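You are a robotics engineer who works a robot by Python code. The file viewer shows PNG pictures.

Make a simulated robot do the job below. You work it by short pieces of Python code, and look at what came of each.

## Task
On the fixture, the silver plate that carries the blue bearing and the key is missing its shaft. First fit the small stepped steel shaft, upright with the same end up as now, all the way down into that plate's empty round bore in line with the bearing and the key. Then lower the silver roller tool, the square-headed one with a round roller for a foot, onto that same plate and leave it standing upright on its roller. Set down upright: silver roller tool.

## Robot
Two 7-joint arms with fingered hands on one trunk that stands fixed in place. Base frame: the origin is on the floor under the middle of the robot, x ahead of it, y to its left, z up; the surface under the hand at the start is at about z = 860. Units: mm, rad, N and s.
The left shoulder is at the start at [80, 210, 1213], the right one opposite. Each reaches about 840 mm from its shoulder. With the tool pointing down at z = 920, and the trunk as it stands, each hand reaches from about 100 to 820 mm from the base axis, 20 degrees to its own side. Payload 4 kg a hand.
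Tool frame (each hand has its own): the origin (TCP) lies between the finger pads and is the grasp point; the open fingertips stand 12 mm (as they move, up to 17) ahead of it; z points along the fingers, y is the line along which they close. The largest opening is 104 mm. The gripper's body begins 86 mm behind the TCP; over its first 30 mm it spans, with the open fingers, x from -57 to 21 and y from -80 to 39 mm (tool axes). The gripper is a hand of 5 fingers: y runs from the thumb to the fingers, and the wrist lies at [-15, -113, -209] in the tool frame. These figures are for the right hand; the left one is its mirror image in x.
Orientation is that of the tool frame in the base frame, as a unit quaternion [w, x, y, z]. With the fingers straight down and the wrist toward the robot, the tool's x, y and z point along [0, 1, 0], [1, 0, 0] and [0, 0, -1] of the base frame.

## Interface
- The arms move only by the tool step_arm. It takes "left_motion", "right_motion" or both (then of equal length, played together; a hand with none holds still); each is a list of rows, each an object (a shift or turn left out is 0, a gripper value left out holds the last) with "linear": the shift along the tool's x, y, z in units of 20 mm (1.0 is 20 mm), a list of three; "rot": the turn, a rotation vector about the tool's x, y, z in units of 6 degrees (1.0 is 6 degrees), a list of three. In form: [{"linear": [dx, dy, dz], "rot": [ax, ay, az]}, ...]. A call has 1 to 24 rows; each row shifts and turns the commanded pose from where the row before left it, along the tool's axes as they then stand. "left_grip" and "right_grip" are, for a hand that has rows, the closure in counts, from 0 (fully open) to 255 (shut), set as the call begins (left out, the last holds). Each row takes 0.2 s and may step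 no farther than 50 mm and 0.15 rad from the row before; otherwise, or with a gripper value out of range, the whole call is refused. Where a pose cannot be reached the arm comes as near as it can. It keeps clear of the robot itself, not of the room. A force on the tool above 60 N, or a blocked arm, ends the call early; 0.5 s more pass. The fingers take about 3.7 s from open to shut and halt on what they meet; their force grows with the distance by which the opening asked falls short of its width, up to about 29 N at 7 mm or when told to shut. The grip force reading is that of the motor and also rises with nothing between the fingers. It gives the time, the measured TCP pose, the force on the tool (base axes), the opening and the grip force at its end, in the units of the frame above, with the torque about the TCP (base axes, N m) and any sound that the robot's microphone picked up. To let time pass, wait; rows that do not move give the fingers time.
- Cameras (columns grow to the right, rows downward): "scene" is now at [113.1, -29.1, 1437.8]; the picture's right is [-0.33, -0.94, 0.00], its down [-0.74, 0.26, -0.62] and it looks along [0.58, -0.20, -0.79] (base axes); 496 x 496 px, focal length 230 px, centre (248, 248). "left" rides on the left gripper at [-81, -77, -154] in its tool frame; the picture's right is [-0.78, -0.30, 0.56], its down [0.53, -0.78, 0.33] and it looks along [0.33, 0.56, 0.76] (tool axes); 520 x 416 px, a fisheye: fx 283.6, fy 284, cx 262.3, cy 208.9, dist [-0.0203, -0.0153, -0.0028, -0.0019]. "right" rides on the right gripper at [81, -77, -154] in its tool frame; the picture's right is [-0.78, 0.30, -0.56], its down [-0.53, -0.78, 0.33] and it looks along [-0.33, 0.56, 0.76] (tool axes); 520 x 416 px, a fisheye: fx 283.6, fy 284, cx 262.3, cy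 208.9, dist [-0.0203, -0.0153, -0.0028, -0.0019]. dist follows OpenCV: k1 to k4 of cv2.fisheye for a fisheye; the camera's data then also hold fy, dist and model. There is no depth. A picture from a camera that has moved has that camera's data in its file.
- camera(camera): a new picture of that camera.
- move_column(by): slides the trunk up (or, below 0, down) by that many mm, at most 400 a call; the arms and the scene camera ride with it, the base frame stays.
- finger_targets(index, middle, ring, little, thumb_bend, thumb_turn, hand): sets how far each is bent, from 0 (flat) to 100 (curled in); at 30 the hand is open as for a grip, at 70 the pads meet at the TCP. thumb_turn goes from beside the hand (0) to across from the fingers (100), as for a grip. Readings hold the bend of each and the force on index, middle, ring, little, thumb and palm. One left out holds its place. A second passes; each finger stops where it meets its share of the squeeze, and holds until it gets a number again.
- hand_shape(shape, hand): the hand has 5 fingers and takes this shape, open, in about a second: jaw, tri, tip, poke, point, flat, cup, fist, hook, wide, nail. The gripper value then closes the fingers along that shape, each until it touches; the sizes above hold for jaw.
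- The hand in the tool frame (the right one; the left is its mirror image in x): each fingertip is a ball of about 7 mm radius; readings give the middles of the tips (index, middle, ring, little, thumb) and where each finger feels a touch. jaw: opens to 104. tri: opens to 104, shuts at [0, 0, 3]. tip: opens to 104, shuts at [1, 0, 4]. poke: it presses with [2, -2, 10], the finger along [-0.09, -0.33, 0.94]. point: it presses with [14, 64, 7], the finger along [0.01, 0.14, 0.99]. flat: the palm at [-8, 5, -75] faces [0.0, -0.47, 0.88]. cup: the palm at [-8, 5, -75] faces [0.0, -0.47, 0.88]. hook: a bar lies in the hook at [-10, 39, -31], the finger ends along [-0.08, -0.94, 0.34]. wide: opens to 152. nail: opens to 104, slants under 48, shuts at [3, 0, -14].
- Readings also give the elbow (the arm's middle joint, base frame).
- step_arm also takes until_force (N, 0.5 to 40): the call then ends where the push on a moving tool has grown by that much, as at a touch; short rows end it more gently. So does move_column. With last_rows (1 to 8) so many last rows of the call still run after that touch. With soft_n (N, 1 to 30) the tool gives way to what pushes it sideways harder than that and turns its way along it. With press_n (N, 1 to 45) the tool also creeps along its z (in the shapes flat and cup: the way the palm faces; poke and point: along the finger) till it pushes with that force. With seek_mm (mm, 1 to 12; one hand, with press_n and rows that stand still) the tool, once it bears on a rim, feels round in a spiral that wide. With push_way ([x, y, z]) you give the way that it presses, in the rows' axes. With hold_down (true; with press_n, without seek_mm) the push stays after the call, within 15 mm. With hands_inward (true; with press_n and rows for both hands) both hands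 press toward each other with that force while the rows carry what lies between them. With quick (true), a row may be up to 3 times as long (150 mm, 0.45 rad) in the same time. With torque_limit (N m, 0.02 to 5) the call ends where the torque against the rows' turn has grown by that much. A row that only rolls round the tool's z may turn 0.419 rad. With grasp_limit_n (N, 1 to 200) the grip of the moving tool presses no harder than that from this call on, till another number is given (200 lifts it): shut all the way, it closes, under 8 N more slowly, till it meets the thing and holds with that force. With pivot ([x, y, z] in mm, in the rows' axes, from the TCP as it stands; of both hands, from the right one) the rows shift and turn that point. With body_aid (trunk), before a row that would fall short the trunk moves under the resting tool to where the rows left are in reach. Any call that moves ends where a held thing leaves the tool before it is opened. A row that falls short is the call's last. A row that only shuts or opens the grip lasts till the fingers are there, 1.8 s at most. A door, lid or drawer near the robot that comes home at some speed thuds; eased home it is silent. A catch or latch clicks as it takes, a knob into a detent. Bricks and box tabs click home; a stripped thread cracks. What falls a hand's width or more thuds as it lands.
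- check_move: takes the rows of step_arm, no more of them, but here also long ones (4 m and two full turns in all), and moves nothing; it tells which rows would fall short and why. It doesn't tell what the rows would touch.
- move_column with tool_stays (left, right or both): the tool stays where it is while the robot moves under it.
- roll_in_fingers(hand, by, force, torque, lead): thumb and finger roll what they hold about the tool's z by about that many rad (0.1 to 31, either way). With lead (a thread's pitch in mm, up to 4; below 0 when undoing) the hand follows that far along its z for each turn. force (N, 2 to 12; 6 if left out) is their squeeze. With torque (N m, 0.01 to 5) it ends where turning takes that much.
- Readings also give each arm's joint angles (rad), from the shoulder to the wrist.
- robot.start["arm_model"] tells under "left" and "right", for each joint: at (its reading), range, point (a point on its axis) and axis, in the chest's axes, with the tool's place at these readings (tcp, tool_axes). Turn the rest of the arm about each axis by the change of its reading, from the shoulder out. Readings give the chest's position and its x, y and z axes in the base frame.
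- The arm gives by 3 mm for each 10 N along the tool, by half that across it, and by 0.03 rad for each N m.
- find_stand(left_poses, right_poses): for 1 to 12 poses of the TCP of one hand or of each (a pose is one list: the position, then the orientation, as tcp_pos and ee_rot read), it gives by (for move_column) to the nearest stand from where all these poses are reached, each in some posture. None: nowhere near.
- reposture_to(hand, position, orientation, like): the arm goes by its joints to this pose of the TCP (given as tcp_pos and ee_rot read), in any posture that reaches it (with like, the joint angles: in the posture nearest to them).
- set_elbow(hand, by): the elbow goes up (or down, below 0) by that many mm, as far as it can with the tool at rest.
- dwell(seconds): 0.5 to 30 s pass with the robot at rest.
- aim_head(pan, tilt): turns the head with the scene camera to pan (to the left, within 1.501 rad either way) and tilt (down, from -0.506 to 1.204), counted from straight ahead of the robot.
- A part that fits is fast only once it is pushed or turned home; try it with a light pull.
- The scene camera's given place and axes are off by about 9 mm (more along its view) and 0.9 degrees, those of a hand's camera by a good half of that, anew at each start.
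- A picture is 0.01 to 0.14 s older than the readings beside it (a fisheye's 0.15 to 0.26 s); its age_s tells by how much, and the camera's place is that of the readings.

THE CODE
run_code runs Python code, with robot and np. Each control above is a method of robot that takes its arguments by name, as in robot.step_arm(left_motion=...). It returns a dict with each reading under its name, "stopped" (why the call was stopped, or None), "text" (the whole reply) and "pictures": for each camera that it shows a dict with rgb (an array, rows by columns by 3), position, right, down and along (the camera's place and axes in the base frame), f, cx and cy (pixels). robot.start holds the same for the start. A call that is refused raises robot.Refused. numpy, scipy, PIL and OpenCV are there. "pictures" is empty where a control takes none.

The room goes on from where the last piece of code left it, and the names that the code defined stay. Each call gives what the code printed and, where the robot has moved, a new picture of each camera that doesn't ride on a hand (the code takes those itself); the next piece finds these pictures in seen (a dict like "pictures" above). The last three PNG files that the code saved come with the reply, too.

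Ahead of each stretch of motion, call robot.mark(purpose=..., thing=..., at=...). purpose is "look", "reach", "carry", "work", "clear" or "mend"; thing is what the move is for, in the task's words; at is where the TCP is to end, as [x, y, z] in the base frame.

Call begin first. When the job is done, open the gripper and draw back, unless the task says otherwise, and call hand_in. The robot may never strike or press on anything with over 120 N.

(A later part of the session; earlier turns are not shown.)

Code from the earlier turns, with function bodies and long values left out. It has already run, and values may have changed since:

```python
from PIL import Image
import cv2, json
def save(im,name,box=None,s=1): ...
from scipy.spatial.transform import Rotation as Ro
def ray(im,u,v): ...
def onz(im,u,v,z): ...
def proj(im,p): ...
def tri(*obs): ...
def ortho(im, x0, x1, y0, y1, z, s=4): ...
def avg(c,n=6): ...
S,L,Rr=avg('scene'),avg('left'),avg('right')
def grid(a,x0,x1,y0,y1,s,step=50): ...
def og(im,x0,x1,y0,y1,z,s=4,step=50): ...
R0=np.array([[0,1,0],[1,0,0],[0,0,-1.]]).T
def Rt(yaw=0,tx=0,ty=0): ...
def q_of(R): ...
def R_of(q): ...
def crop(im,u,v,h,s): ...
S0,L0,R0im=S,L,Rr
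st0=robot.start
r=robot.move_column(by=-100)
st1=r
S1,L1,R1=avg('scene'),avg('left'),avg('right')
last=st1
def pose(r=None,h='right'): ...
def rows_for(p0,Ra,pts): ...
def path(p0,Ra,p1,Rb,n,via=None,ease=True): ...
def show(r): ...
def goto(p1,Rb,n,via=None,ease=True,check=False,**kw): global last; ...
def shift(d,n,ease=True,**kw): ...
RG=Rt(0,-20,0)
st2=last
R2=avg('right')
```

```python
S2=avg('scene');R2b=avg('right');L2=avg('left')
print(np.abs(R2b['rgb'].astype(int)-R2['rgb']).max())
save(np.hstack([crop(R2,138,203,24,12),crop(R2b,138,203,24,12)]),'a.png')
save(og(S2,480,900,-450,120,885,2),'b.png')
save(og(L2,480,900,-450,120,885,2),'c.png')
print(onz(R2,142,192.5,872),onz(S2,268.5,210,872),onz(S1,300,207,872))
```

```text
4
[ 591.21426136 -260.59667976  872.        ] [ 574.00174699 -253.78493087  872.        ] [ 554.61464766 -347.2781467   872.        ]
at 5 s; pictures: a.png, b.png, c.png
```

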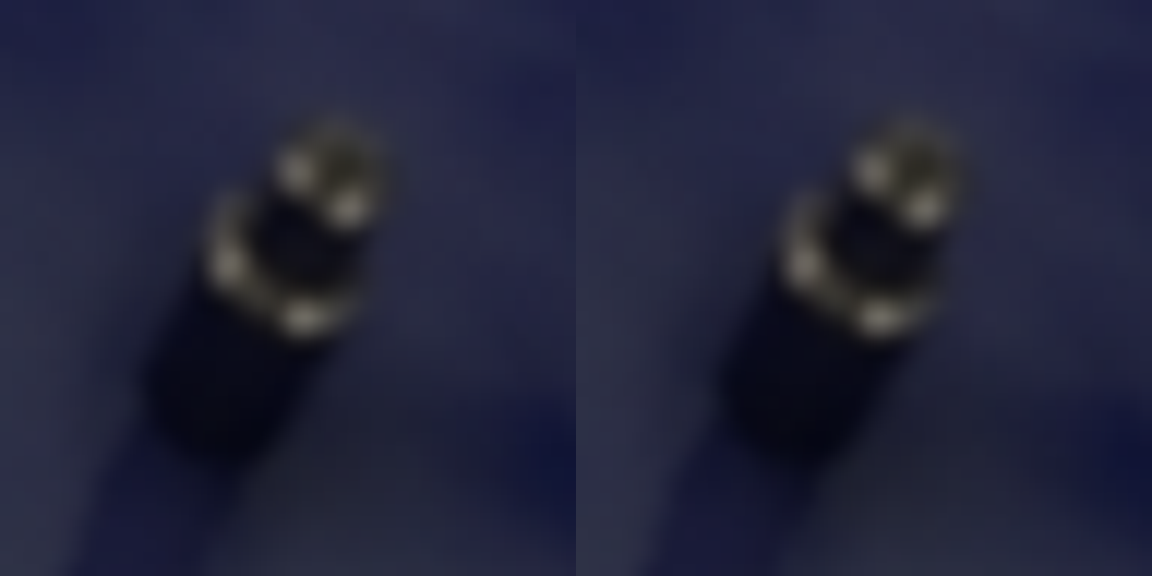

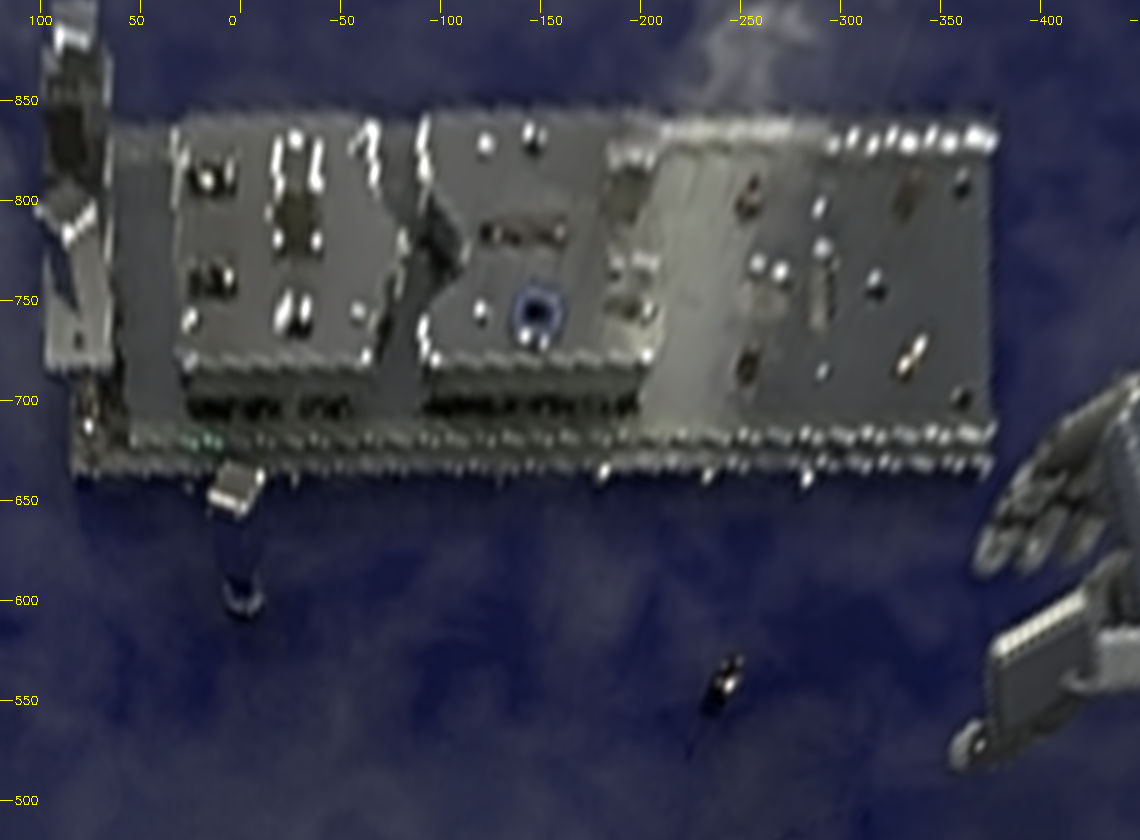

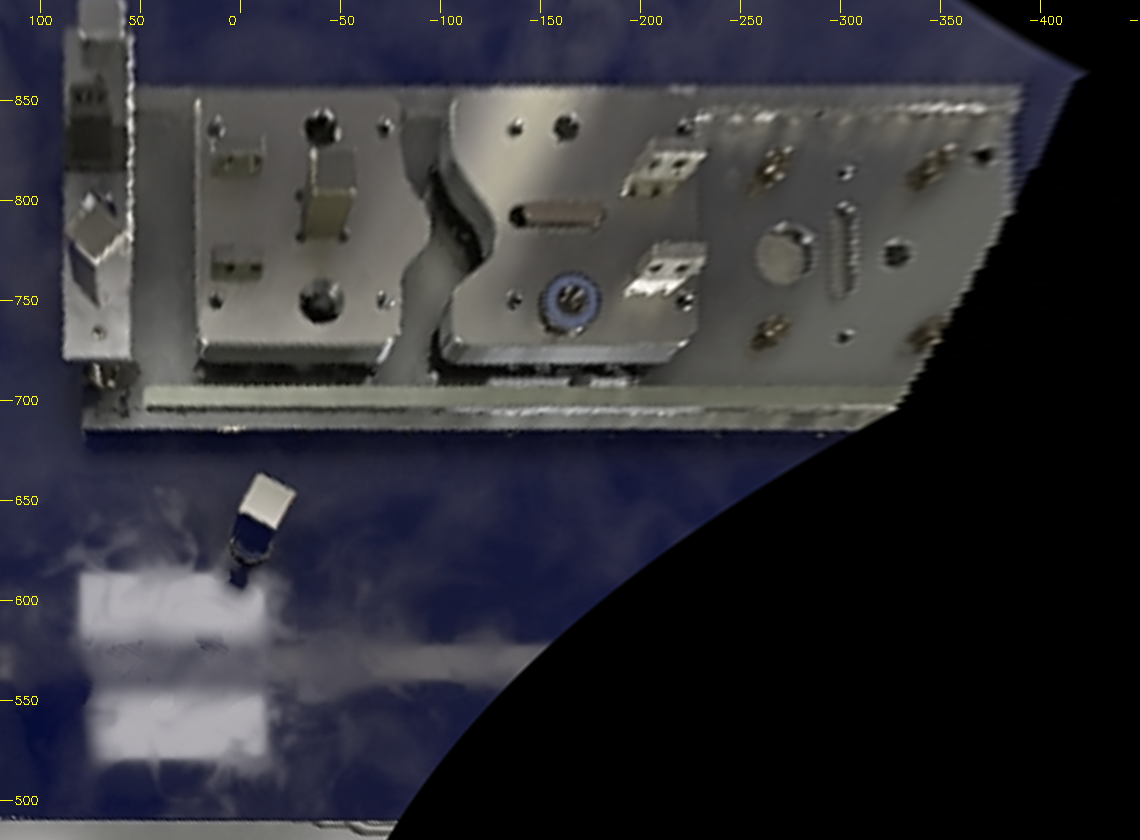

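```python
def zoom(im,u0,v0,u1,v1,s,pts=(),curves=(),gamma=1,step=10):
    a=im['rgb'].astype(np.float32)
    us=u0+np.arange(int((u1-u0)*s))/s;vs=v0+np.arange(int((v1-v0)*s))/s
    U,V=np.meshgrid(us,vs)
    o=cv2.remap(a,U.astype(np.float32),V.astype(np.float32),cv2.INTER_CUBIC)
    o=(255*(np.clip(o,0,255)/255)**gamma).astype(np.uint8).copy()
    for u in range(int(np.ceil(u0/step)*step),int(u1),step):
        c=int((u-u0)*s);cv2.line(o,(c,0),(c,8),(255,255,0));cv2.putText(o,str(u),(c-10,20),0,0.35,(255,255,0))
    for v in range(int(np.ceil(v0/step)*step),int(v1),step):
        c=int((v-v0)*s);cv2.line(o,(0,c),(8,c),(255,255,0));cv2.putText(o,str(v),(10,c+4),0,0.35,(255,255,0))
    for p in pts: cv2.circle(o,(int((p[0]-u0)*s),int((p[1]-v0)*s)),2,(255,0,0),-1)
    for c in curves:
        for p in c: cv2.circle(o,(int(round((p[0]-u0)*s)),int(round((p[1]-v0)*s))),1,(0,255,0),-1)
    return o
def tips(st,h='right'):
    p,R=pose(st,h);return p+np.array(st[h+'_fingertips'])@R.T
def ball(im,c,r=7,n=30):
    d=c-im['position'];d/=np.linalg.norm(d);a=np.cross(d,[0,0,1]);a/=np.linalg.norm(a);b=np.cross(d,a)
    t=np.linspace(0,2*np.pi,n,endpoint=False)[:,None];return proj(im,c+r*(a*np.cos(t)+b*np.sin(t)))
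def circ(im,c,r,n=30):
    t=np.linspace(0,2*np.pi,n,endpoint=False);return proj(im,np.array(c)+r*np.stack([np.cos(t),np.sin(t),0*t],-1))
save(zoom(R2,225,190,345,345,7,curves=[ball(R2,t) for t in tips(st2)],gamma=.7),'a.png')
save(og(R2,480,900,-450,120,885,2),'b.png')
save(np.hstack([zoom(R1,215,170,315,380,5,curves=[ball(R1,t) for t in tips(st1)],gamma=.7),zoom(L1,205,160,315,370,5,curves=[ball(L1,t) for t in tips(st1,'left')],gamma=.7)]),'c.png')
```

```text
at 5 s; pictures: a.png, b.png, c.png
```

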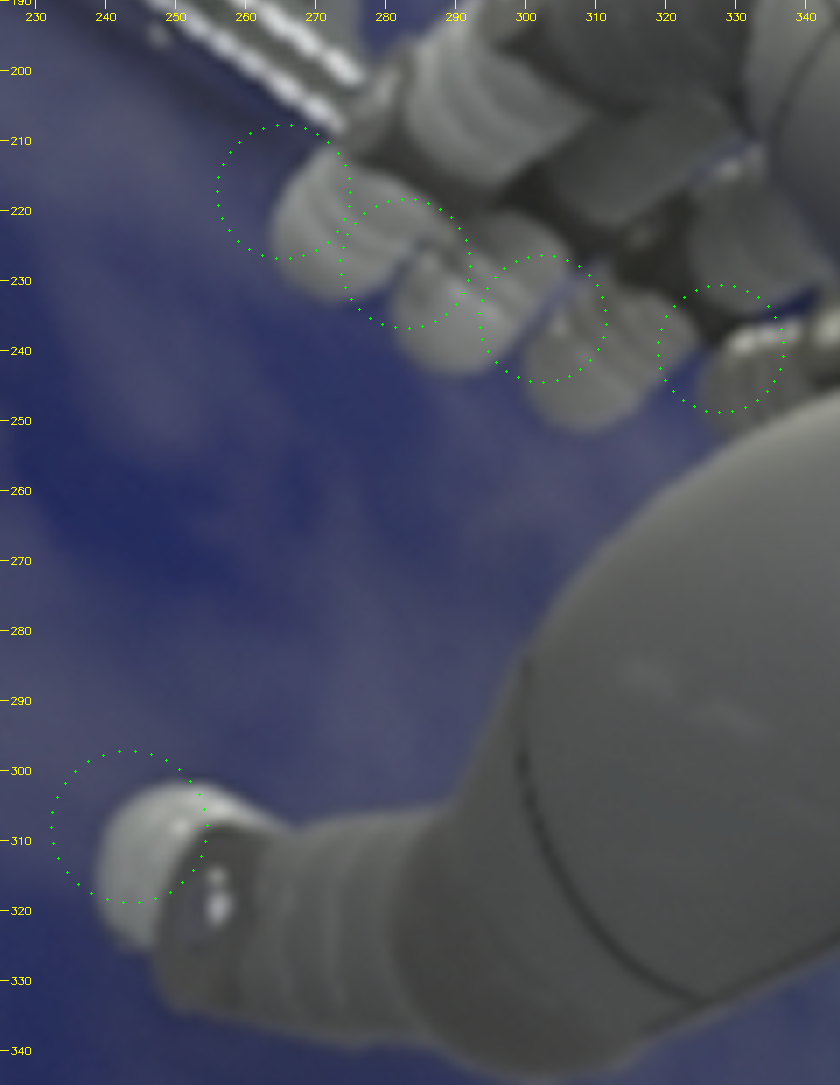

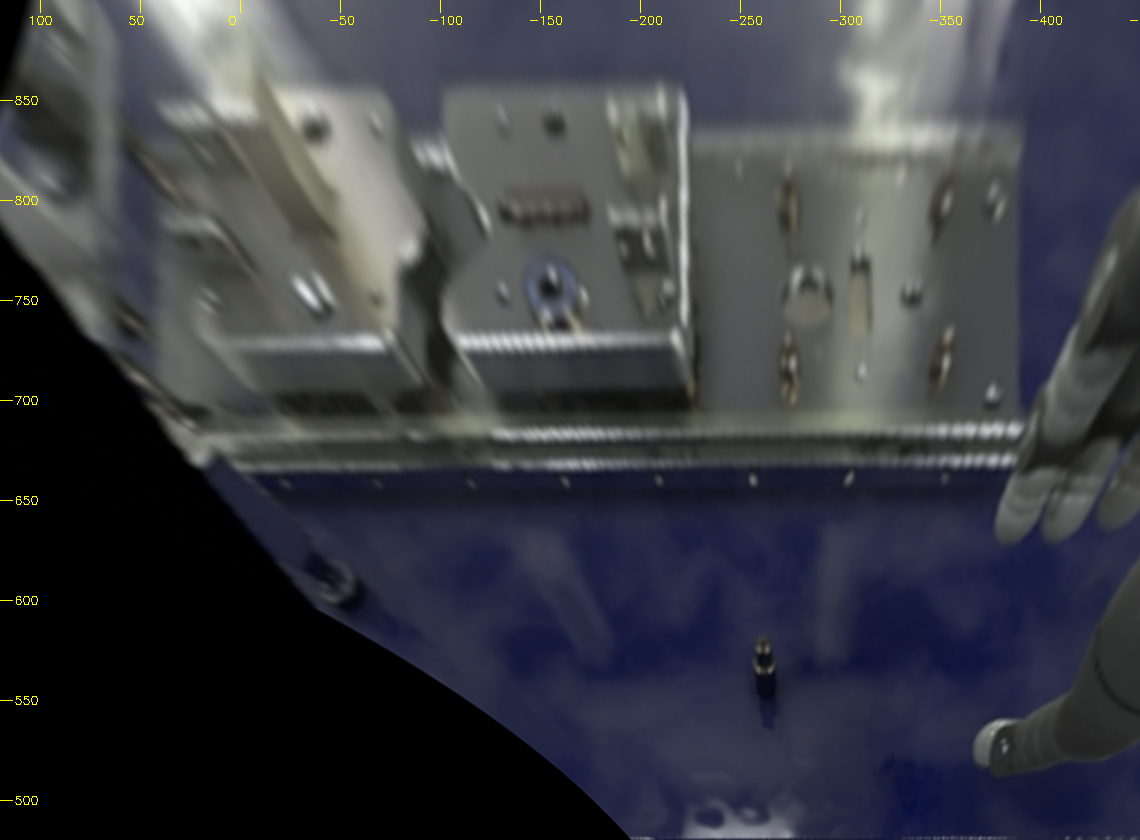

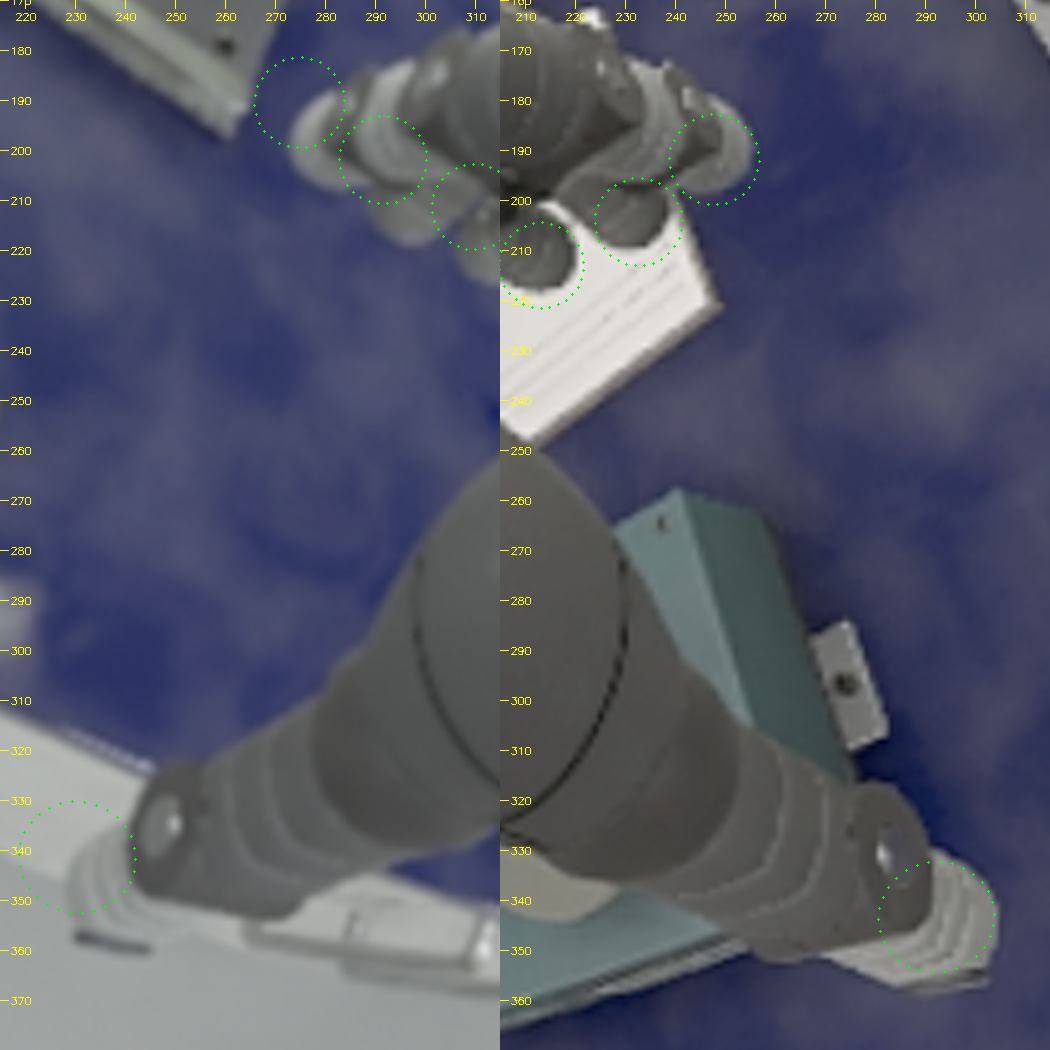

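```python
from scipy.optimize import least_squares
views={'S0':('scene',S0),'S1':('scene',S1),'S2':('scene',S2),'L0':('left',L0),'L1':('left',L1),'R0':('right',R0im),'R1':('right',R1),'R2':('right',R2)}
obs=[]
def addo(v,d,sig=0.6):
    im=views[v][1]
    for k,(c,r_) in d.items():
        obs.append((v,k,proj(im,[900-r_/2,120-c/2,885]),sig))
addo('L0',dict(bear=(565,305),bore=(562,130),A=(511,132),B=(510,303),C=(679,303),bn=(318,303),bf=(318,131),l1=(380,132),l2=(381,303),l3=(214,302),l4=(213,130),sf=(989,150),ch=(900,249),h1=(848,166),h2=(848,332),rt=(263,504)))
addo('L1',dict(bear=(569,303),bore=(565,129),A=(513,130),B=(514,301),C=(683,301),bn=(319,302),bf=(320,128),l1=(383,130),l2=(382,301),l3=(213,300),l4=(213,129),sf=(985,155),ch=(896,254),h1=(842,172),h2=(843,338),rt=(264,500)))
addo('R0',dict(bear=(560,311),bore=(560,144),A=(509,146),B=(508,310),bn=(321,313),bf=(322,145),l1=(384,148),l2=(384,310),l3=(222,314),l4=(222,146),sf=(999,167),sn=(1000,375),ch=(916,262),h1=(863,182),h2=(862,341),rt=(243,503)))
addo('R1',dict(bear=(563,310),bore=(561,144),A=(510,143),B=(511,309),bn=(324,313),bf=(327,145),l1=(388,146),l2=(387,313),l3=(227,314),l4=(224,145),sf=(1004,173),sn=(1003,382),ch=(918,273),h1=(867,190),h2=(866,353),rt=(240,498)))
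addo('S0',dict(bear=(538,315),bore=(533,145),A=(487,149),B=(486,318),sf=(968,178),sn=(966,392),ch=(880,276),rt=(238,497)))
addo('S1',dict(bear=(538,313),bore=(533,141),sf=(959,188),sn=(962,400),ch=(876,286),rt=(236,489)))
addo('S2',dict(bear=(538,313),sf=(961,186),sn=(961,399),ch=(876,286),rt=(236,487),sh=(733,663)))
addo('R2',dict(bear=(552,287),bore=(554,124),A=(503,121),B=(503,294),C=(667,294),bf=(316,128),bn=(314,296),l1=(377,123),l2=(376,298),l3=(210,301),sf=(995,203),sn=(993,395),ch=(911,295),h2=(861,373)))
obs.append(('R2','sh',np.array([141.3,192.8]),0.5))
tipobs=[] # view, base point, pixel
def addt(v,st,d,h='right'):
    T=tips(st,h)
    for i,uv in d.items(): tipobs.append((v,T[i],np.array(uv)))
addt('R2',st2,{0:(273,223.5),1:(290.3,234.2),2:(308.8,242.6),4:(250.5,314)})
addt('R1',st1,{0:(281.8,198.8),1:(297.5,210.3),4:(240.5,346.5)})
addt('L1',st1,{0:(246.5,189.7),1:(230.5,201),2:(211.7,209.7),4:(292,342)},'left')
def corr(im,m,n=None):
    R=np.array([im['right'],im['down'],im['along']]).T
    o=dict(im);p=im['position']+R@m[:3];R=R@Ro.from_rotvec(m[3:]*np.pi/180).as_matrix()
    if n is not None:
        p=p+n[:3];R=Ro.from_rotvec(n[3:]*np.pi/180).as_matrix()@R
    o['position']=p;o['right'],o['down'],o['along']=R.T;return o
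def BA(verbose=True):
    global M,N,X
    vs=list(views);ks=sorted({o[1] for o in obs});cs=['scene','left','right']
    X0=[tri(*[(views[v][1],*uv) for v,kk,uv,s in obs if kk==k])[0] for k in ks]
    def unp(x):
        return dict(zip(cs,x[:18].reshape(3,6))),dict(zip(vs,x[18:18+6*len(vs)].reshape(-1,6))),dict(zip(ks,x[18+6*len(vs):].reshape(-1,3)))
    def f(x):
        M,N,X=unp(x);res=[]
        for v in vs:
            im=corr(views[v][1],M[views[v][0]],N[v]);oo=[o for o in obs if o[0]==v]
            if oo: res.append(((proj(im,np.array([X[o[1]] for o in oo]))-np.array([o[2] for o in oo]))/np.array([o[3] for o in oo])[:,None]).ravel())
            tt=[o for o in tipobs if o[0]==v]
            if tt: res.append(((proj(corr(views[v][1],M[views[v][0]]),np.array([o[1] for o in tt]))-np.array([o[2] for o in tt]))/0.9).ravel())
            res.append(N[v]/np.array([.6,.6,.6,.1,.1,.1]))
        for c in cs: res.append(M[c]/(np.array([6,6,8,.6,.6,.6])*(1 if c=='scene' else .6)))
        zs=np.array([X[k][2] for k in ['bore','A','B','C','bn','bf','l1','l2','l3','l4']]);res.append((zs-zs.mean())/.3)
        return np.concatenate(res)
    s=least_squares(f,np.concatenate([np.zeros(18+6*len(vs)),np.ravel(X0)]))
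    M,N,X=unp(s.x)
    if verbose:
        print('cost',2*s.cost,len(s.fun)-len(s.x))
        for D in (M,N,X):
            for k,v in D.items():print(k,v.round(2))
np.set_printoptions(suppress=True,precision=2)
BA()
def V(v): return corr(views[v][1],M[views[v][0]],N[v])
c=X['sh'];im=V('R2')
save(zoom(im,115,180,160,230,16,curves=[circ(im,c,4),circ(im,c-[0,0,10],6),circ(im,c-[0,0,25],6)],gamma=.6),'a.png')
```

```text
cost 55.523354252045316 176
scene [-0.54 -9.18  3.22 -0.16  0.12  0.37]
left [ 1.34  1.41  3.28 -0.26 -0.16  0.02]
right [-3.83 -4.81 -4.53  0.26 -0.42  0.14]
S0 [-0.02  0.04 -0.05  0.02  0.03  0.01]
S1 [ 0.04 -0.03  0.03 -0.01 -0.01 -0.01]
S2 [ 0.06 -0.03  0.06 -0.01 -0.02 -0.01]
L0 [-0.13  0.03 -0.19  0.02  0.05  0.  ]
L1 [ 0.21  0.09  0.06  0.01 -0.05  0.04]
R0 [-0.28 -0.44  0.04 -0.07  0.03 -0.1 ]
R1 [ 0.16  0.28  0.06  0.06 -0.03  0.05]
R2 [-0.04  0.07 -0.01  0.02 -0.    0.03]
A [ 822.13 -125.58  894.09]
B [ 740.1  -125.81  894.08]
C [ 739.57 -205.99  894.1 ]
bear [ 737.76 -151.49  896.41]
bf [822.74 -33.1  893.99]
bn [739.6  -32.99 894.04]
bore [ 822.62 -150.13  894.04]
ch [ 778.31 -329.94  874.94]
h1 [ 820.11 -303.06  874.94]
h2 [ 736.21 -303.04  875.19]
l1 [822.21 -63.54 894.  ]
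l2 [739.88 -63.44 893.98]
l3 [739.73  17.5  893.96]
l4 [822.84  17.86 894.  ]
rt [636.41  -4.24 911.18]
sf [ 828.13 -374.    875.01]
sh [ 578.6  -251.66  885.56]
sn [ 718.24 -372.4   877.84]
at 5 s; pictures: a.png
```

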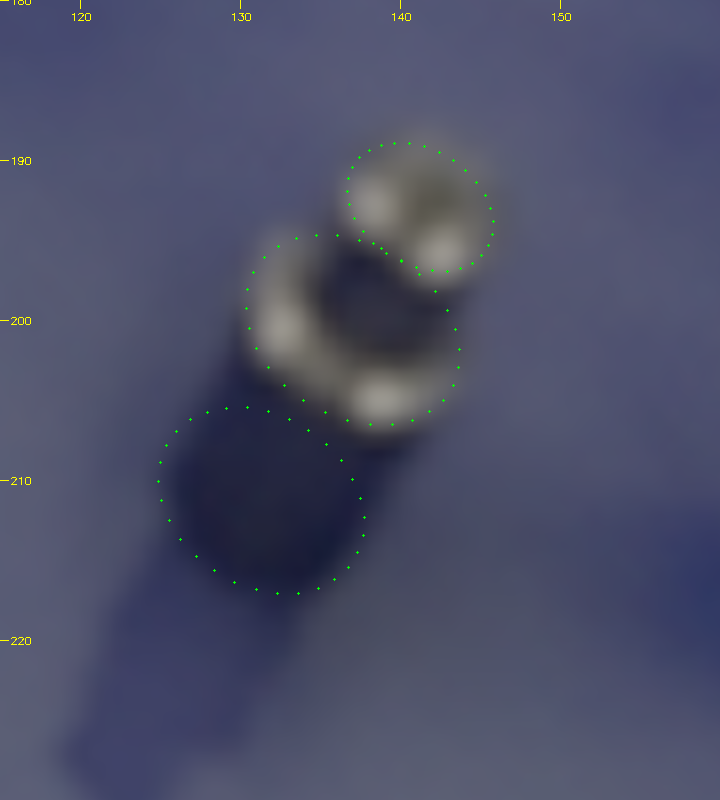

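```python
for t in (8,10,12,15):
    print(t,goto([817,-148,912],Rt(0,-t,0),16,check=True)[:260])
robot.mark(purpose='reach',thing='small stepped steel shaft',at=[570,-249,905])
last=robot.finger_targets(hand='right',thumb_bend=75);show(last)
st3=last
R3=avg('right');views['R3']=('right',R3)
im=corr(R3,M['right'])
save(zoom(im,225,190,345,345,6,curves=[ball(im,t) for t in tips(st3)],gamma=.7),'a.png')
```

```text
8 every row is in reach
right fingertips at the last pose, as now bent (base frame): [[851.0, -144.0, 912.0], [852.0, -161.0, 912.0], [852.0, -177.0, 916.0], [852.0, -193.0, 928.0], [783.0, -150.0, 903.0]]
10 every row is in reach
right fingertips at the last pose, as now bent (base frame): [[851.0, -144.0, 913.0], [852.0, -161.0, 914.0], [852.0, -177.0, 917.0], [852.0, -193.0, 930.0], [783.0, -150.0, 902.0]]
12 every row is in reach
right fingertips at the last pose, as now bent (base frame): [[851.0, -144.0, 914.0], [852.0, -161.0, 914.0], [852.0, -177.0, 918.0], [851.0, -193.0, 931.0], [784.0, -150.0, 901.0]]
15 every row is in reach
right fingertips at the last pose, as now bent (base frame): [[851.0, -144.0, 916.0], [852.0, -161.0, 916.0], [851.0, -177.0, 920.0], [850.0, -193.0, 932.0], [784.0, -150.0, 899.0]]
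stopped: None
time: 6.2
right_tcp_pos: [543.9, -352.6, 925.6]
right_ee_rot: [0.122, 0.695, 0.698, 0.121]
right_ft_force: [-0.1, -0.5, -0.3]
right_mean force: [0.08, -0.05, 0.14]
right_wrist_torque: [-0.02, -0.02, 0.0]
right_grip_width: 18.6
right_grasp_force: 0.1
right_shape: fingers
right_bend: [49.0, 49.0, 49.0, 49.0, 76.0, 100.0]
right_finger forces: [0.0, 0.0, 0.1, 0.0, 0.1, 0.0]
right_fingertips: [[5.8, 33.8, 4.8], [-10.5, 34.6, 4.2], [-26.7, 35.7, -0.3], [-42.6, 37.3, -12.4], [4.0, 0.9, -0.2]]
right_joint angles: [1.129, 0.712, -0.808, 1.868, 0.654, -1.286, 0.012]
right_elbow: [146.8, -383.7, 877.2]
chest position: [3.5, -0.9, 1113.8]
at 6 s; pictures: scene, a.png
```

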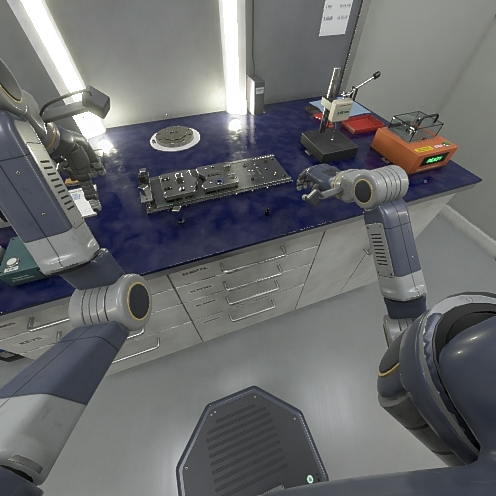

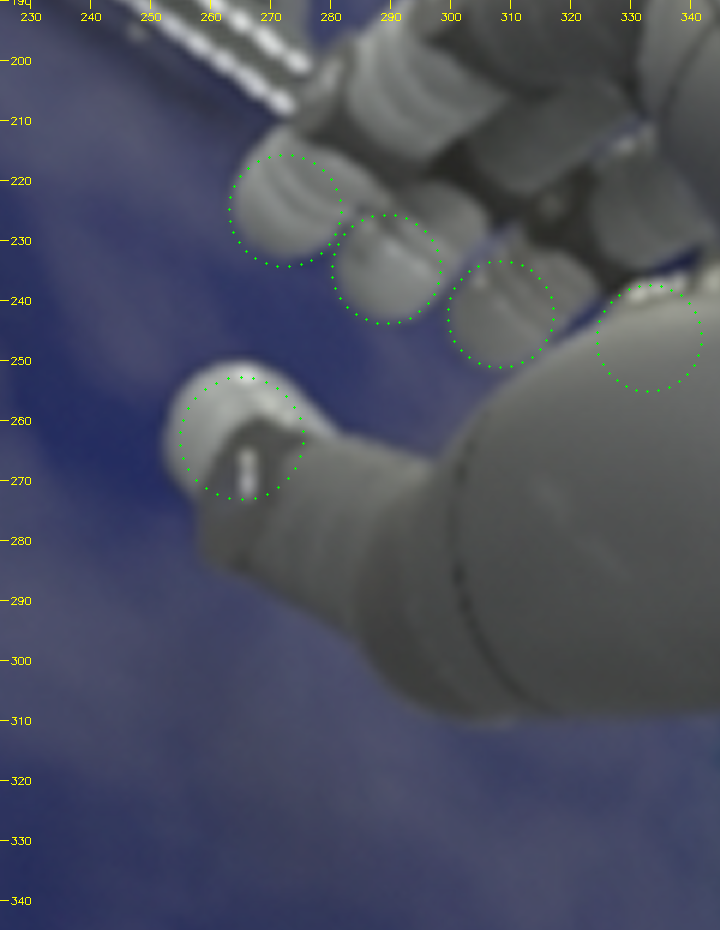

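```python
for t in (0,5,8,10):
  for x in (823,828,834):
    for z in (903,925):
        print(t,x,z,goto([x,-148,z],Rt(3,-t,0),12,check=True).split('right fingertips')[0][:170].replace('\n',' '))
AM=robot.start['arm_model']['right']
def fk(q,st=None):
    st=st or last
    T=np.eye(4);pts=[]
    for a0,a,p,ax in zip(AM['at'],q,AM['point'],AM['axis']):
        pts.append((T@np.r_[p,1])[:3])
        R=Ro.from_rotvec(np.array(ax)/np.linalg.norm(ax)*(a-a0)).as_matrix();A=np.eye(4);A[:3,:3]=R;A[:3,3]=p-R@p;T=T@A
    C=np.array(st['chest axes']).T;c=np.array(st['chest position'])
    return c+C@(T@np.r_[AM['tcp'],1])[:3],[c+C@p for p in pts]
p,pts=fk(last['right_joint angles']);print(p,np.array(pts))
for e in (0.035,.1,.2,.3,.4,.5):
    q=list(last['right_joint angles']);q[3]=e;pts=fk(q)[1];print(e,np.linalg.norm(pts[5]-pts[1]))
```

```text
0 823 903 right hand would fall short: row 10, 11, 12 (row 10: joint 4 at its end (1 is at the shoulder); short by 3.0 mm and 0.0 rad; no clear posture reaches the last pose from h
0 823 925 right hand would fall short: row 10, 11, 12 (row 10: joint 4 at its end (1 is at the shoulder); short by 3.0 mm and 0.0 rad; no clear posture reaches the last pose from h
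0 828 903 right hand would fall short: row 10, 11, 12 (row 10: joint 4 at its end (1 is at the shoulder); short by 8.0 mm and 0.0 rad; no clear posture reaches the last pose from h
0 828 925 right hand would fall short: row 10, 11, 12 (row 10: joint 4 at its end (1 is at the shoulder); short by 8.0 mm and 0.017 rad; no clear posture reaches the last pose from
0 834 903 right hand would fall short: row 10, 11, 12 (row 10: joint 4 at its end (1 is at the shoulder); short by 13.0 mm and 0.017 rad; no clear posture reaches the last pose fro
0 834 925 right hand would fall short: row 10, 11, 12 (row 10: joint 4 at its end (1 is at the shoulder); short by 13.0 mm and 0.017 rad; no clear posture reaches the last pose fro
5 823 903 right hand would fall short: row 11, 12 (row 11: joint 4 at its end (1 is at the shoulder); short by 6.0 mm and 0.0 rad; no clear posture reaches the last pose from here;
5 823 925 right hand would fall short: row 11, 12 (row 11: joint 4 at its end (1 is at the shoulder); short by 6.0 mm and 0.0 rad; no clear posture reaches the last pose from here;
5 828 903 right hand would fall short: row 11, 12 (row 11: joint 4 at its end (1 is at the shoulder); short by 11.0 mm and 0.017 rad; no clear posture reaches the last pose from he
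5 828 925 right hand would fall short: row 11, 12 (row 11: joint 4 at its end (1 is at the shoulder); short by 10.0 mm and 0.017 rad; no clear posture reaches the last pose from he
5 834 903 right hand would fall short: row 11, 12 (row 11: joint 4 at its end (1 is at the shoulder); short by 17.0 mm and 0.017 rad; no clear posture reaches the last pose from he
5 834 925 right hand would fall short: row 11, 12 (row 11: joint 4 at its end (1 is at the shoulder); short by 17.0 mm and 0.017 rad; no clear posture reaches the last pose from he
8 823 903 every row is in reach 
8 823 925 every row is in reach 
8 828 903 right hand would fall short: row 12 (row 12: joint 4 at its end (1 is at the shoulder); short by 8.0 mm and 0.0 rad; no clear posture reaches the last pose from here; it 
8 828 925 right hand would fall short: row 12 (row 12: joint 4 at its end (1 is at the shoulder); short by 7.0 mm and 0.0 rad; no clear posture reaches the last pose from here; it 
8 834 903 right hand would fall short: row 11, 12 (row 11: joint 4 at its end (1 is at the shoulder); short by 7.0 mm and 0.0 rad; no clear posture reaches the last pose from here;
8 834 925 right hand would fall short: row 11, 12 (row 11: joint 4 at its end (1 is at the shoulder); short by 7.0 mm and 0.0 rad; no clear posture reaches the last pose from here;
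10 823 903 every row is in reach 
10 823 925 every row is in reach 
10 828 903 every row is in reach 
10 828 925 every row is in reach 
10 834 903 right hand would fall short: row 12 (row 12: joint 4 at its end (1 is at the shoulder); short by 7.0 mm and 0.0 rad; no clear posture reaches the last pose from here; it 
10 834 925 right hand would fall short: row 12 (row 12: joint 4 at its end (1 is at the shoulder); short by 7.0 mm and 0.0 rad; no clear posture reaches the last pose from here; it 
[ 541.3  -351.65  928.31] [[  79.89 -209.57 1183.99]
 [  79.9  -209.6  1113.99]
 [ 105.06 -262.7  1045.83]
 [ 146.22 -383.46  877.83]
 [ 208.4  -369.67  952.45]
 [ 362.77 -366.31 1085.79]
 [ 421.56 -366.4  1047.79]]
0.035 599.2571534047503
0.1 597.2985910312875
0.2 593.0545314065556
0.3 587.3281458722397
0.4 580.1337470299261
0.5 571.489316724018
at 6 s; pictures: scene
```

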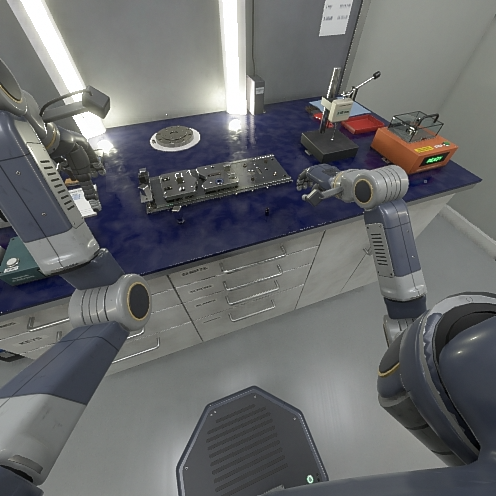

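```python
RG=Rt(3,-14.5,0)
g=np.array([-0.7,16.5,3.8])
tgt=np.array([578.6,-251.7,903])-RG@g;print(tgt)
robot.mark(purpose='reach',thing='small stepped steel shaft',at=tgt.round().tolist())
goto(tgt,RG,7,via=[[tgt[0],tgt[1],925]])
st4=last
R4=avg('right');views['R4']=('right',R4)
im=corr(R4,M['right']);c=X['sh']
def shaftc(im,c): return [circ(im,c,4,20),circ(im,c-[0,0,10],6),circ(im,c-[0,0,25],6)]
save(zoom(im,200,200,320,310,8,curves=[ball(im,t) for t in tips(st4)]+shaftc(im,c),gamma=.6),'a.png')
save(R4,'b.png',None,2)
```

```text
[ 561.66 -251.89  902.55]
stopped: None
time: 7.9
right_tcp_pos: [562.4, -252.4, 902.3]
right_ee_rot: [0.09, 0.684, 0.718, 0.092]
right_ft_force: [0.5, 0.1, -0.1]
right_wrist_torque: [-0.03, 0.01, 0.0]
right_grip_width: 18.6
right_grasp_force: 0.1
right_shape: fingers
right_bend: [49.0, 49.0, 49.0, 49.0, 75.0, 100.0]
right_finger forces: [0.0, 0.1, 0.0, 0.0, 0.0, 0.0]
right_fingertips: [[5.8, 33.8, 4.8], [-10.5, 34.6, 4.2], [-26.7, 35.7, -0.3], [-42.6, 37.3, -12.4], [4.0, 0.9, -0.2]]
right_joint angles: [0.892, 0.733, -0.908, 1.866, 0.473, -1.353, 0.255]
right_elbow: [186.5, -370.4, 883.6]
right joints allow a turn about the tool's z of: [1.222, -3.316]
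chest position: [3.7, -0.7, 1113.7]
at 8 s; pictures: scene, a.png, b.png
```

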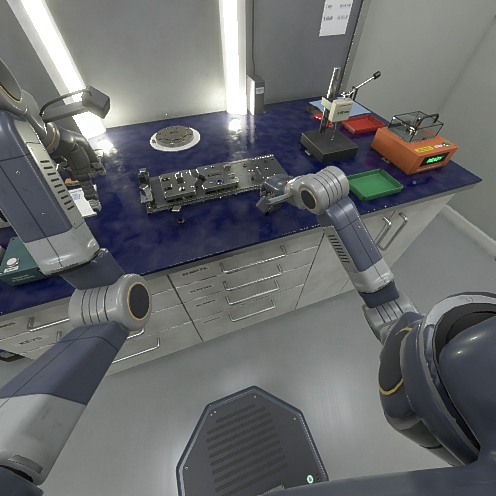

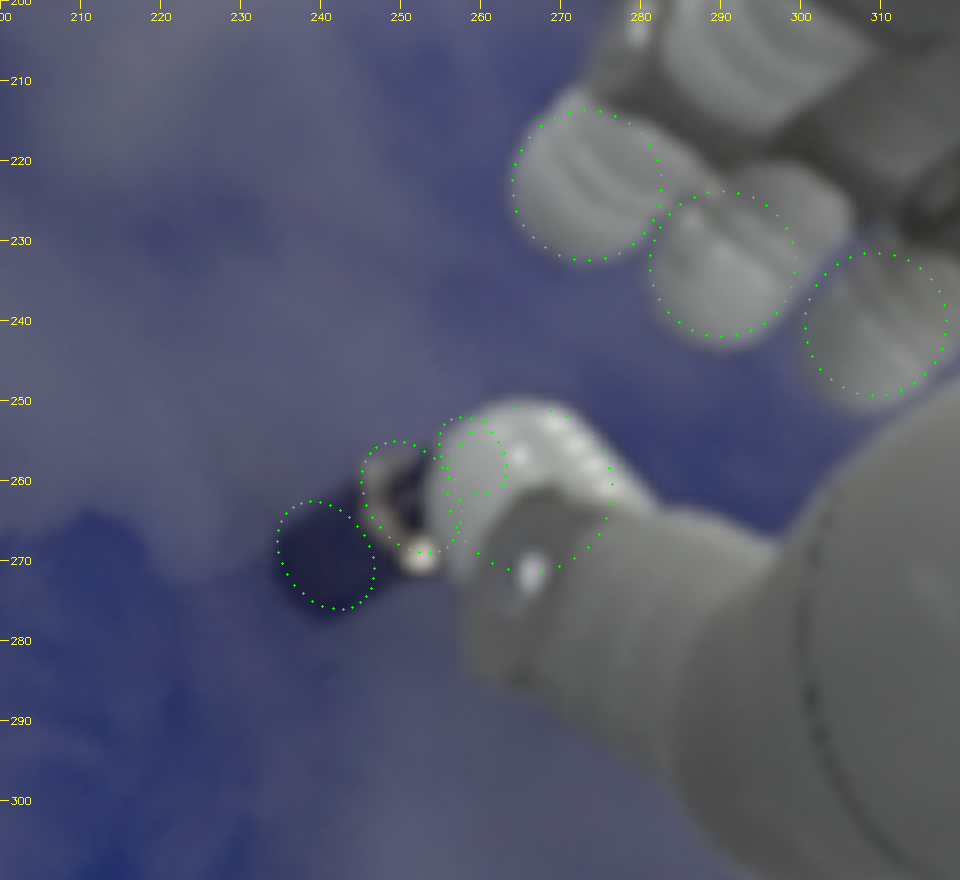

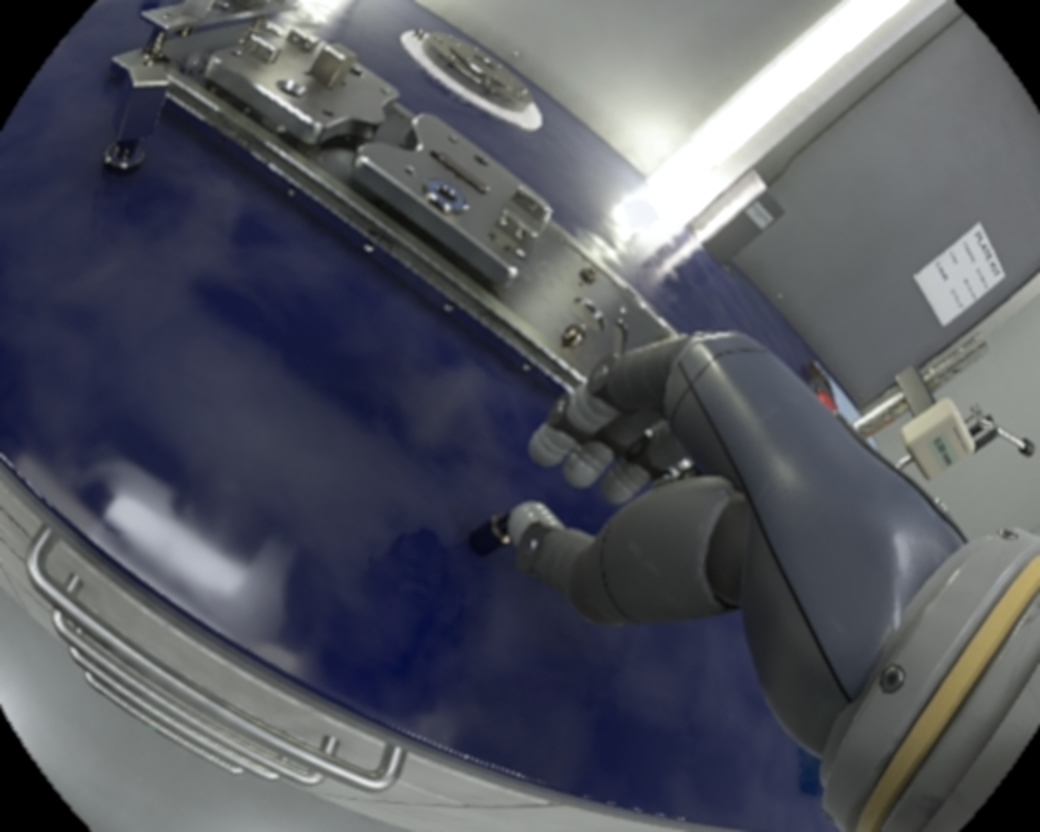

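```python
def avg(c,n=6):
    global last
    rs=[robot.camera(camera=c) for i in range(n+1)][1:]
    ims=[r['pictures'][c] for r in rs]
    o=dict(ims[-1]);o['rgb']=np.mean([i['rgb'] for i in ims],0).round().astype(np.uint8);o['st']=rs[-1];return o
R4b=avg('right');print(R4b['st']['text'][:900]);print(R4b['position'],R4['position'])
for im,st in ((R0im,st0),(R1,st1),(R2,st2),(R3,st3),(R4,st4)):
    p,R=pose(st);print(R.T@(im['position']-p),(R.T@im['along'])*100,(R.T@im['right'])*100,im['position'])
save(og(R4,480,900,-450,120,885,2),'b.png')
save(zoom(R4,225,240,285,290,16,gamma=.5),'a.png')
save(zoom(R4,35,15,105,100,10,gamma=.6),'c.png')
```

```text
taken
[ 443.9 -177.8 1030.3] [ 443.9 -177.8 1030.3]
[  82.01  -78.23 -153.77] [-33.34  55.67  76.07] [-77.62  29.59 -55.67] [ 411.9 -252.7 1327.2]
[  79.51  -78.23 -153.58] [-33.36  55.57  76.14] [-77.61  29.65 -55.65] [ 412.  -254.2 1228.2]
[  80.54  -77.25 -154.56] [-33.47  55.38  76.25] [-77.54  29.79 -55.67] [ 417.8 -272.2 1044.1]
[  80.54  -77.99 -154.18] [-33.47  55.79  75.95] [-77.57  29.46 -55.82] [ 418.  -272.3 1044.1]
[  79.77  -78.24 -153.32] [-33.36  55.47  76.23] [-77.76  29.53 -55.51] [ 443.9 -177.8 1030.3]
at 8 s; pictures: b.png, a.png, c.png
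```

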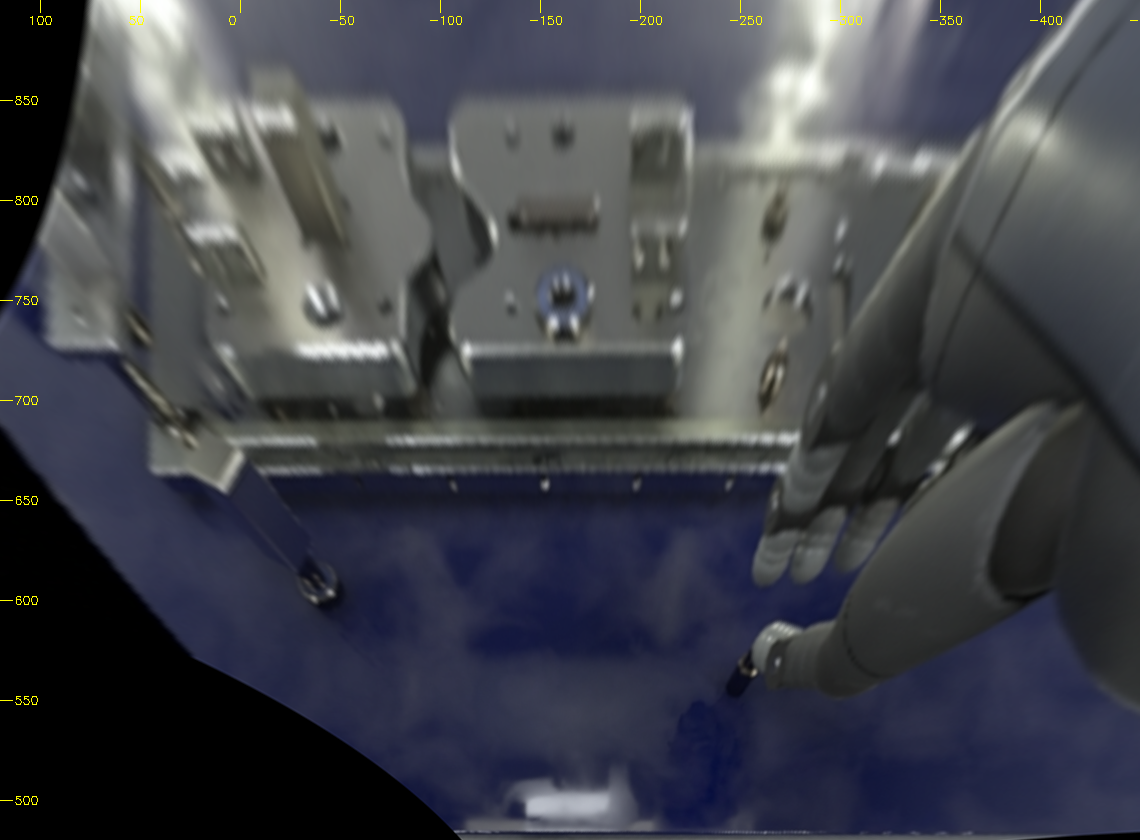

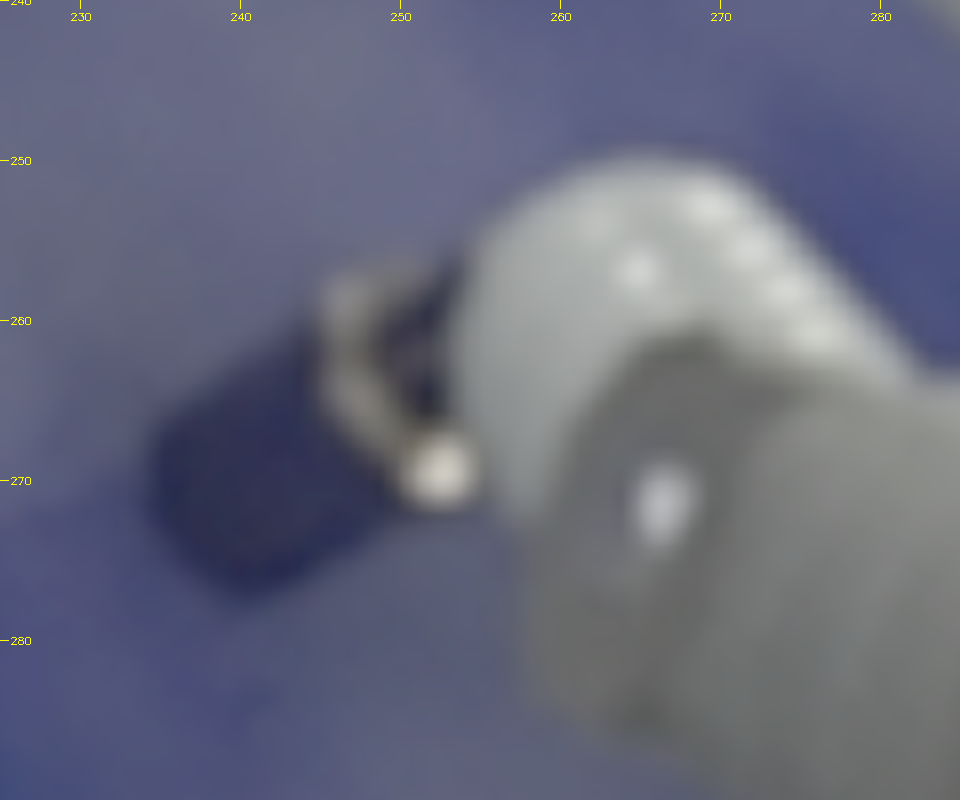

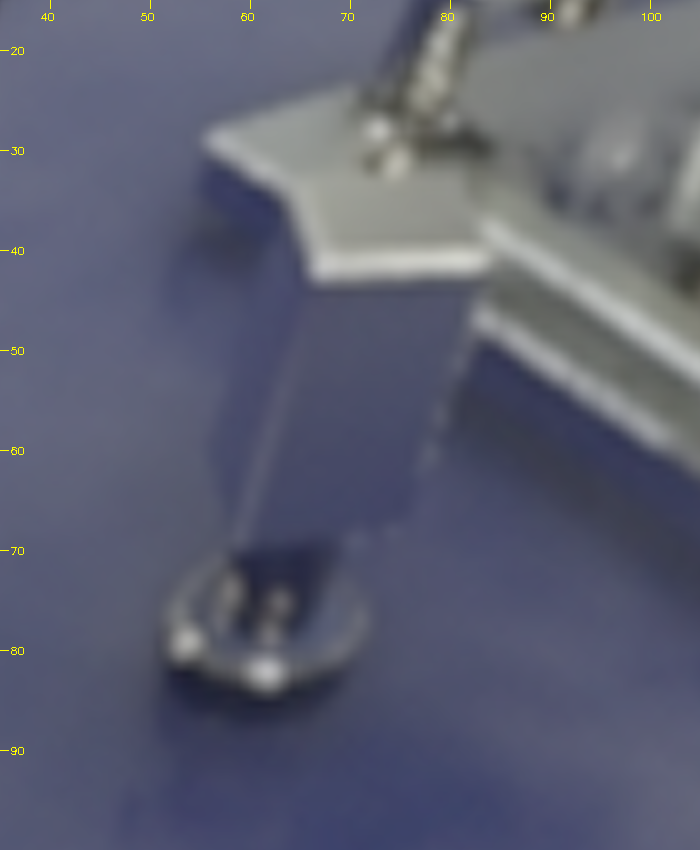

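```python
def camR(im): return Ro.from_matrix(np.array([im['right'],im['down'],im['along']]).T).as_matrix()
pairs=[(R0im,st0),(R1,st1),(R2,st2),(R3,st3),(R4,st4)]
CT=np.array([80.7,-77.4,-153.9])
CR=Ro.from_matrix([pose(st)[1].T@camR(im) for im,st in pairs]).mean().as_matrix()
def cpose(im):
    R=camR(im)@CR.T;return im['position']-R@CT,R
def ctips(im,st):
    p,R=cpose(im);return p+np.array(st['right_fingertips'])@R.T
for im,st in pairs:
    p,R=cpose(im);print(p,pose(st)[0],Ro.from_matrix(R@R0.T).as_euler('xyz',degrees=True))
tipobs=[o for o in tipobs if o[0]=='L1']
def addt(v,st,d):
    T=ctips(views[v][1],st)
    for i,uv in d.items(): tipobs.append((v,T[i],np.array(uv)))
addt('R2',st2,{0:(273,223.5),1:(290.3,234.2),2:(308.8,242.6),4:(250.5,314)})
addt('R1',st1,{0:(281.8,198.8),1:(297.5,210.3),4:(240.5,346.5)})
addt('R4',st4,{0:(273.2,223.5),1:(290.3,234.4),2:(309,242.3),4:(265.3,262)})
addo('R4',dict(bear=(562,296),bore=(563,134),A=(512,134),B=(511,302),bf=(328,137),bn=(323,303),l1=(386,134),l2=(386,304),l3=(223,306)))
obs+= [('R4','shs',np.array([251.2,263.4]),.4),('R4','shb',np.array([240.2,270.3]),.5),('R2','shs',np.array([136.9,200.4]),.4),('R2','shb',np.array([131.4,211.4]),.5)]
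BA()
c=X['shs']+[0,0,10]
save(np.hstack([zoom(V('R2'),115,180,160,230,12,curves=shaftc(V('R2'),c),gamma=.6),zoom(V('R4'),225,240,285,290,12,curves=shaftc(V('R4'),c)+[ball(corr(R4,M['right']),ctips(R4,st4)[4],8.3)],gamma=.6)]),'a.png')
```

```text
[ 489.19 -333.19 1173.14] [ 489.8 -334.6 1173.2] [ 0.1   0.02 -0.05]
[ 489.08 -334.74 1074.05] [ 489.9 -333.6 1074.4] [ 0.09  0.09 -0.05]
[ 543.38 -352.81  926.11] [ 543.8 -352.5  925.7] [ -0.2  -19.95   0.29]
[ 543.55 -352.9   926.08] [ 543.9 -352.6  925.6] [ -0.19 -19.94   0.27]
[ 561.59 -253.24  901.28] [ 562.4 -252.4  902.3] [ -0.08 -14.74   2.71]
cost 66.29949086764066 204
scene [-0.5  -8.35  2.13 -0.17  0.18  0.33]
left [ 1.33  1.41  3.53 -0.27 -0.16  0.01]
right [-3.75 -4.16 -4.66  0.25 -0.36  0.1 ]
S0 [-0.    0.05 -0.02  0.02  0.02  0.01]
S1 [ 0.02 -0.03  0.02 -0.01 -0.   -0.01]
S2 [ 0.05 -0.03  0.04 -0.01 -0.01 -0.01]
L0 [-0.11  0.02 -0.18  0.01  0.04  0.  ]
L1 [ 0.2   0.07 -0.05  0.01 -0.04  0.04]
R0 [-0.22 -0.52  0.06 -0.09  0.02 -0.13]
R1 [ 0.23  0.14 -0.04  0.04 -0.02  0.01]
R2 [ 0.06 -0.17 -0.39 -0.02  0.06 -0.02]
R3 [-0.  0. -0. -0.  0. -0.]
R4 [-0.22  0.48  0.55  0.06 -0.08  0.1 ]
A [ 823.89 -126.28  891.95]
B [ 741.41 -126.42  891.94]
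C [ 740.99 -207.09  891.98]
bear [ 738.96 -152.09  894.44]
bf [824.58 -33.76 891.8 ]
bn [740.99 -33.38 891.91]
bore [ 824.39 -151.03  891.88]
ch [ 779.75 -331.69  873.06]
h1 [ 821.83 -304.71  872.92]
h2 [ 737.41 -304.61  873.33]
l1 [824.02 -64.04 891.87]
l2 [741.22 -64.05 891.81]
l3 [741.09  17.26 891.77]
l4 [824.57  17.78 891.84]
rt [637.15  -4.43 909.25]
sf [ 829.85 -376.02  873.12]
sh [ 578.69 -252.74  884.14]
shb [ 579.86 -252.83  857.56]
shs [ 578.78 -252.59  874.03]
sn [ 719.27 -374.3   876.16]
at 8 s; pictures: a.png
```

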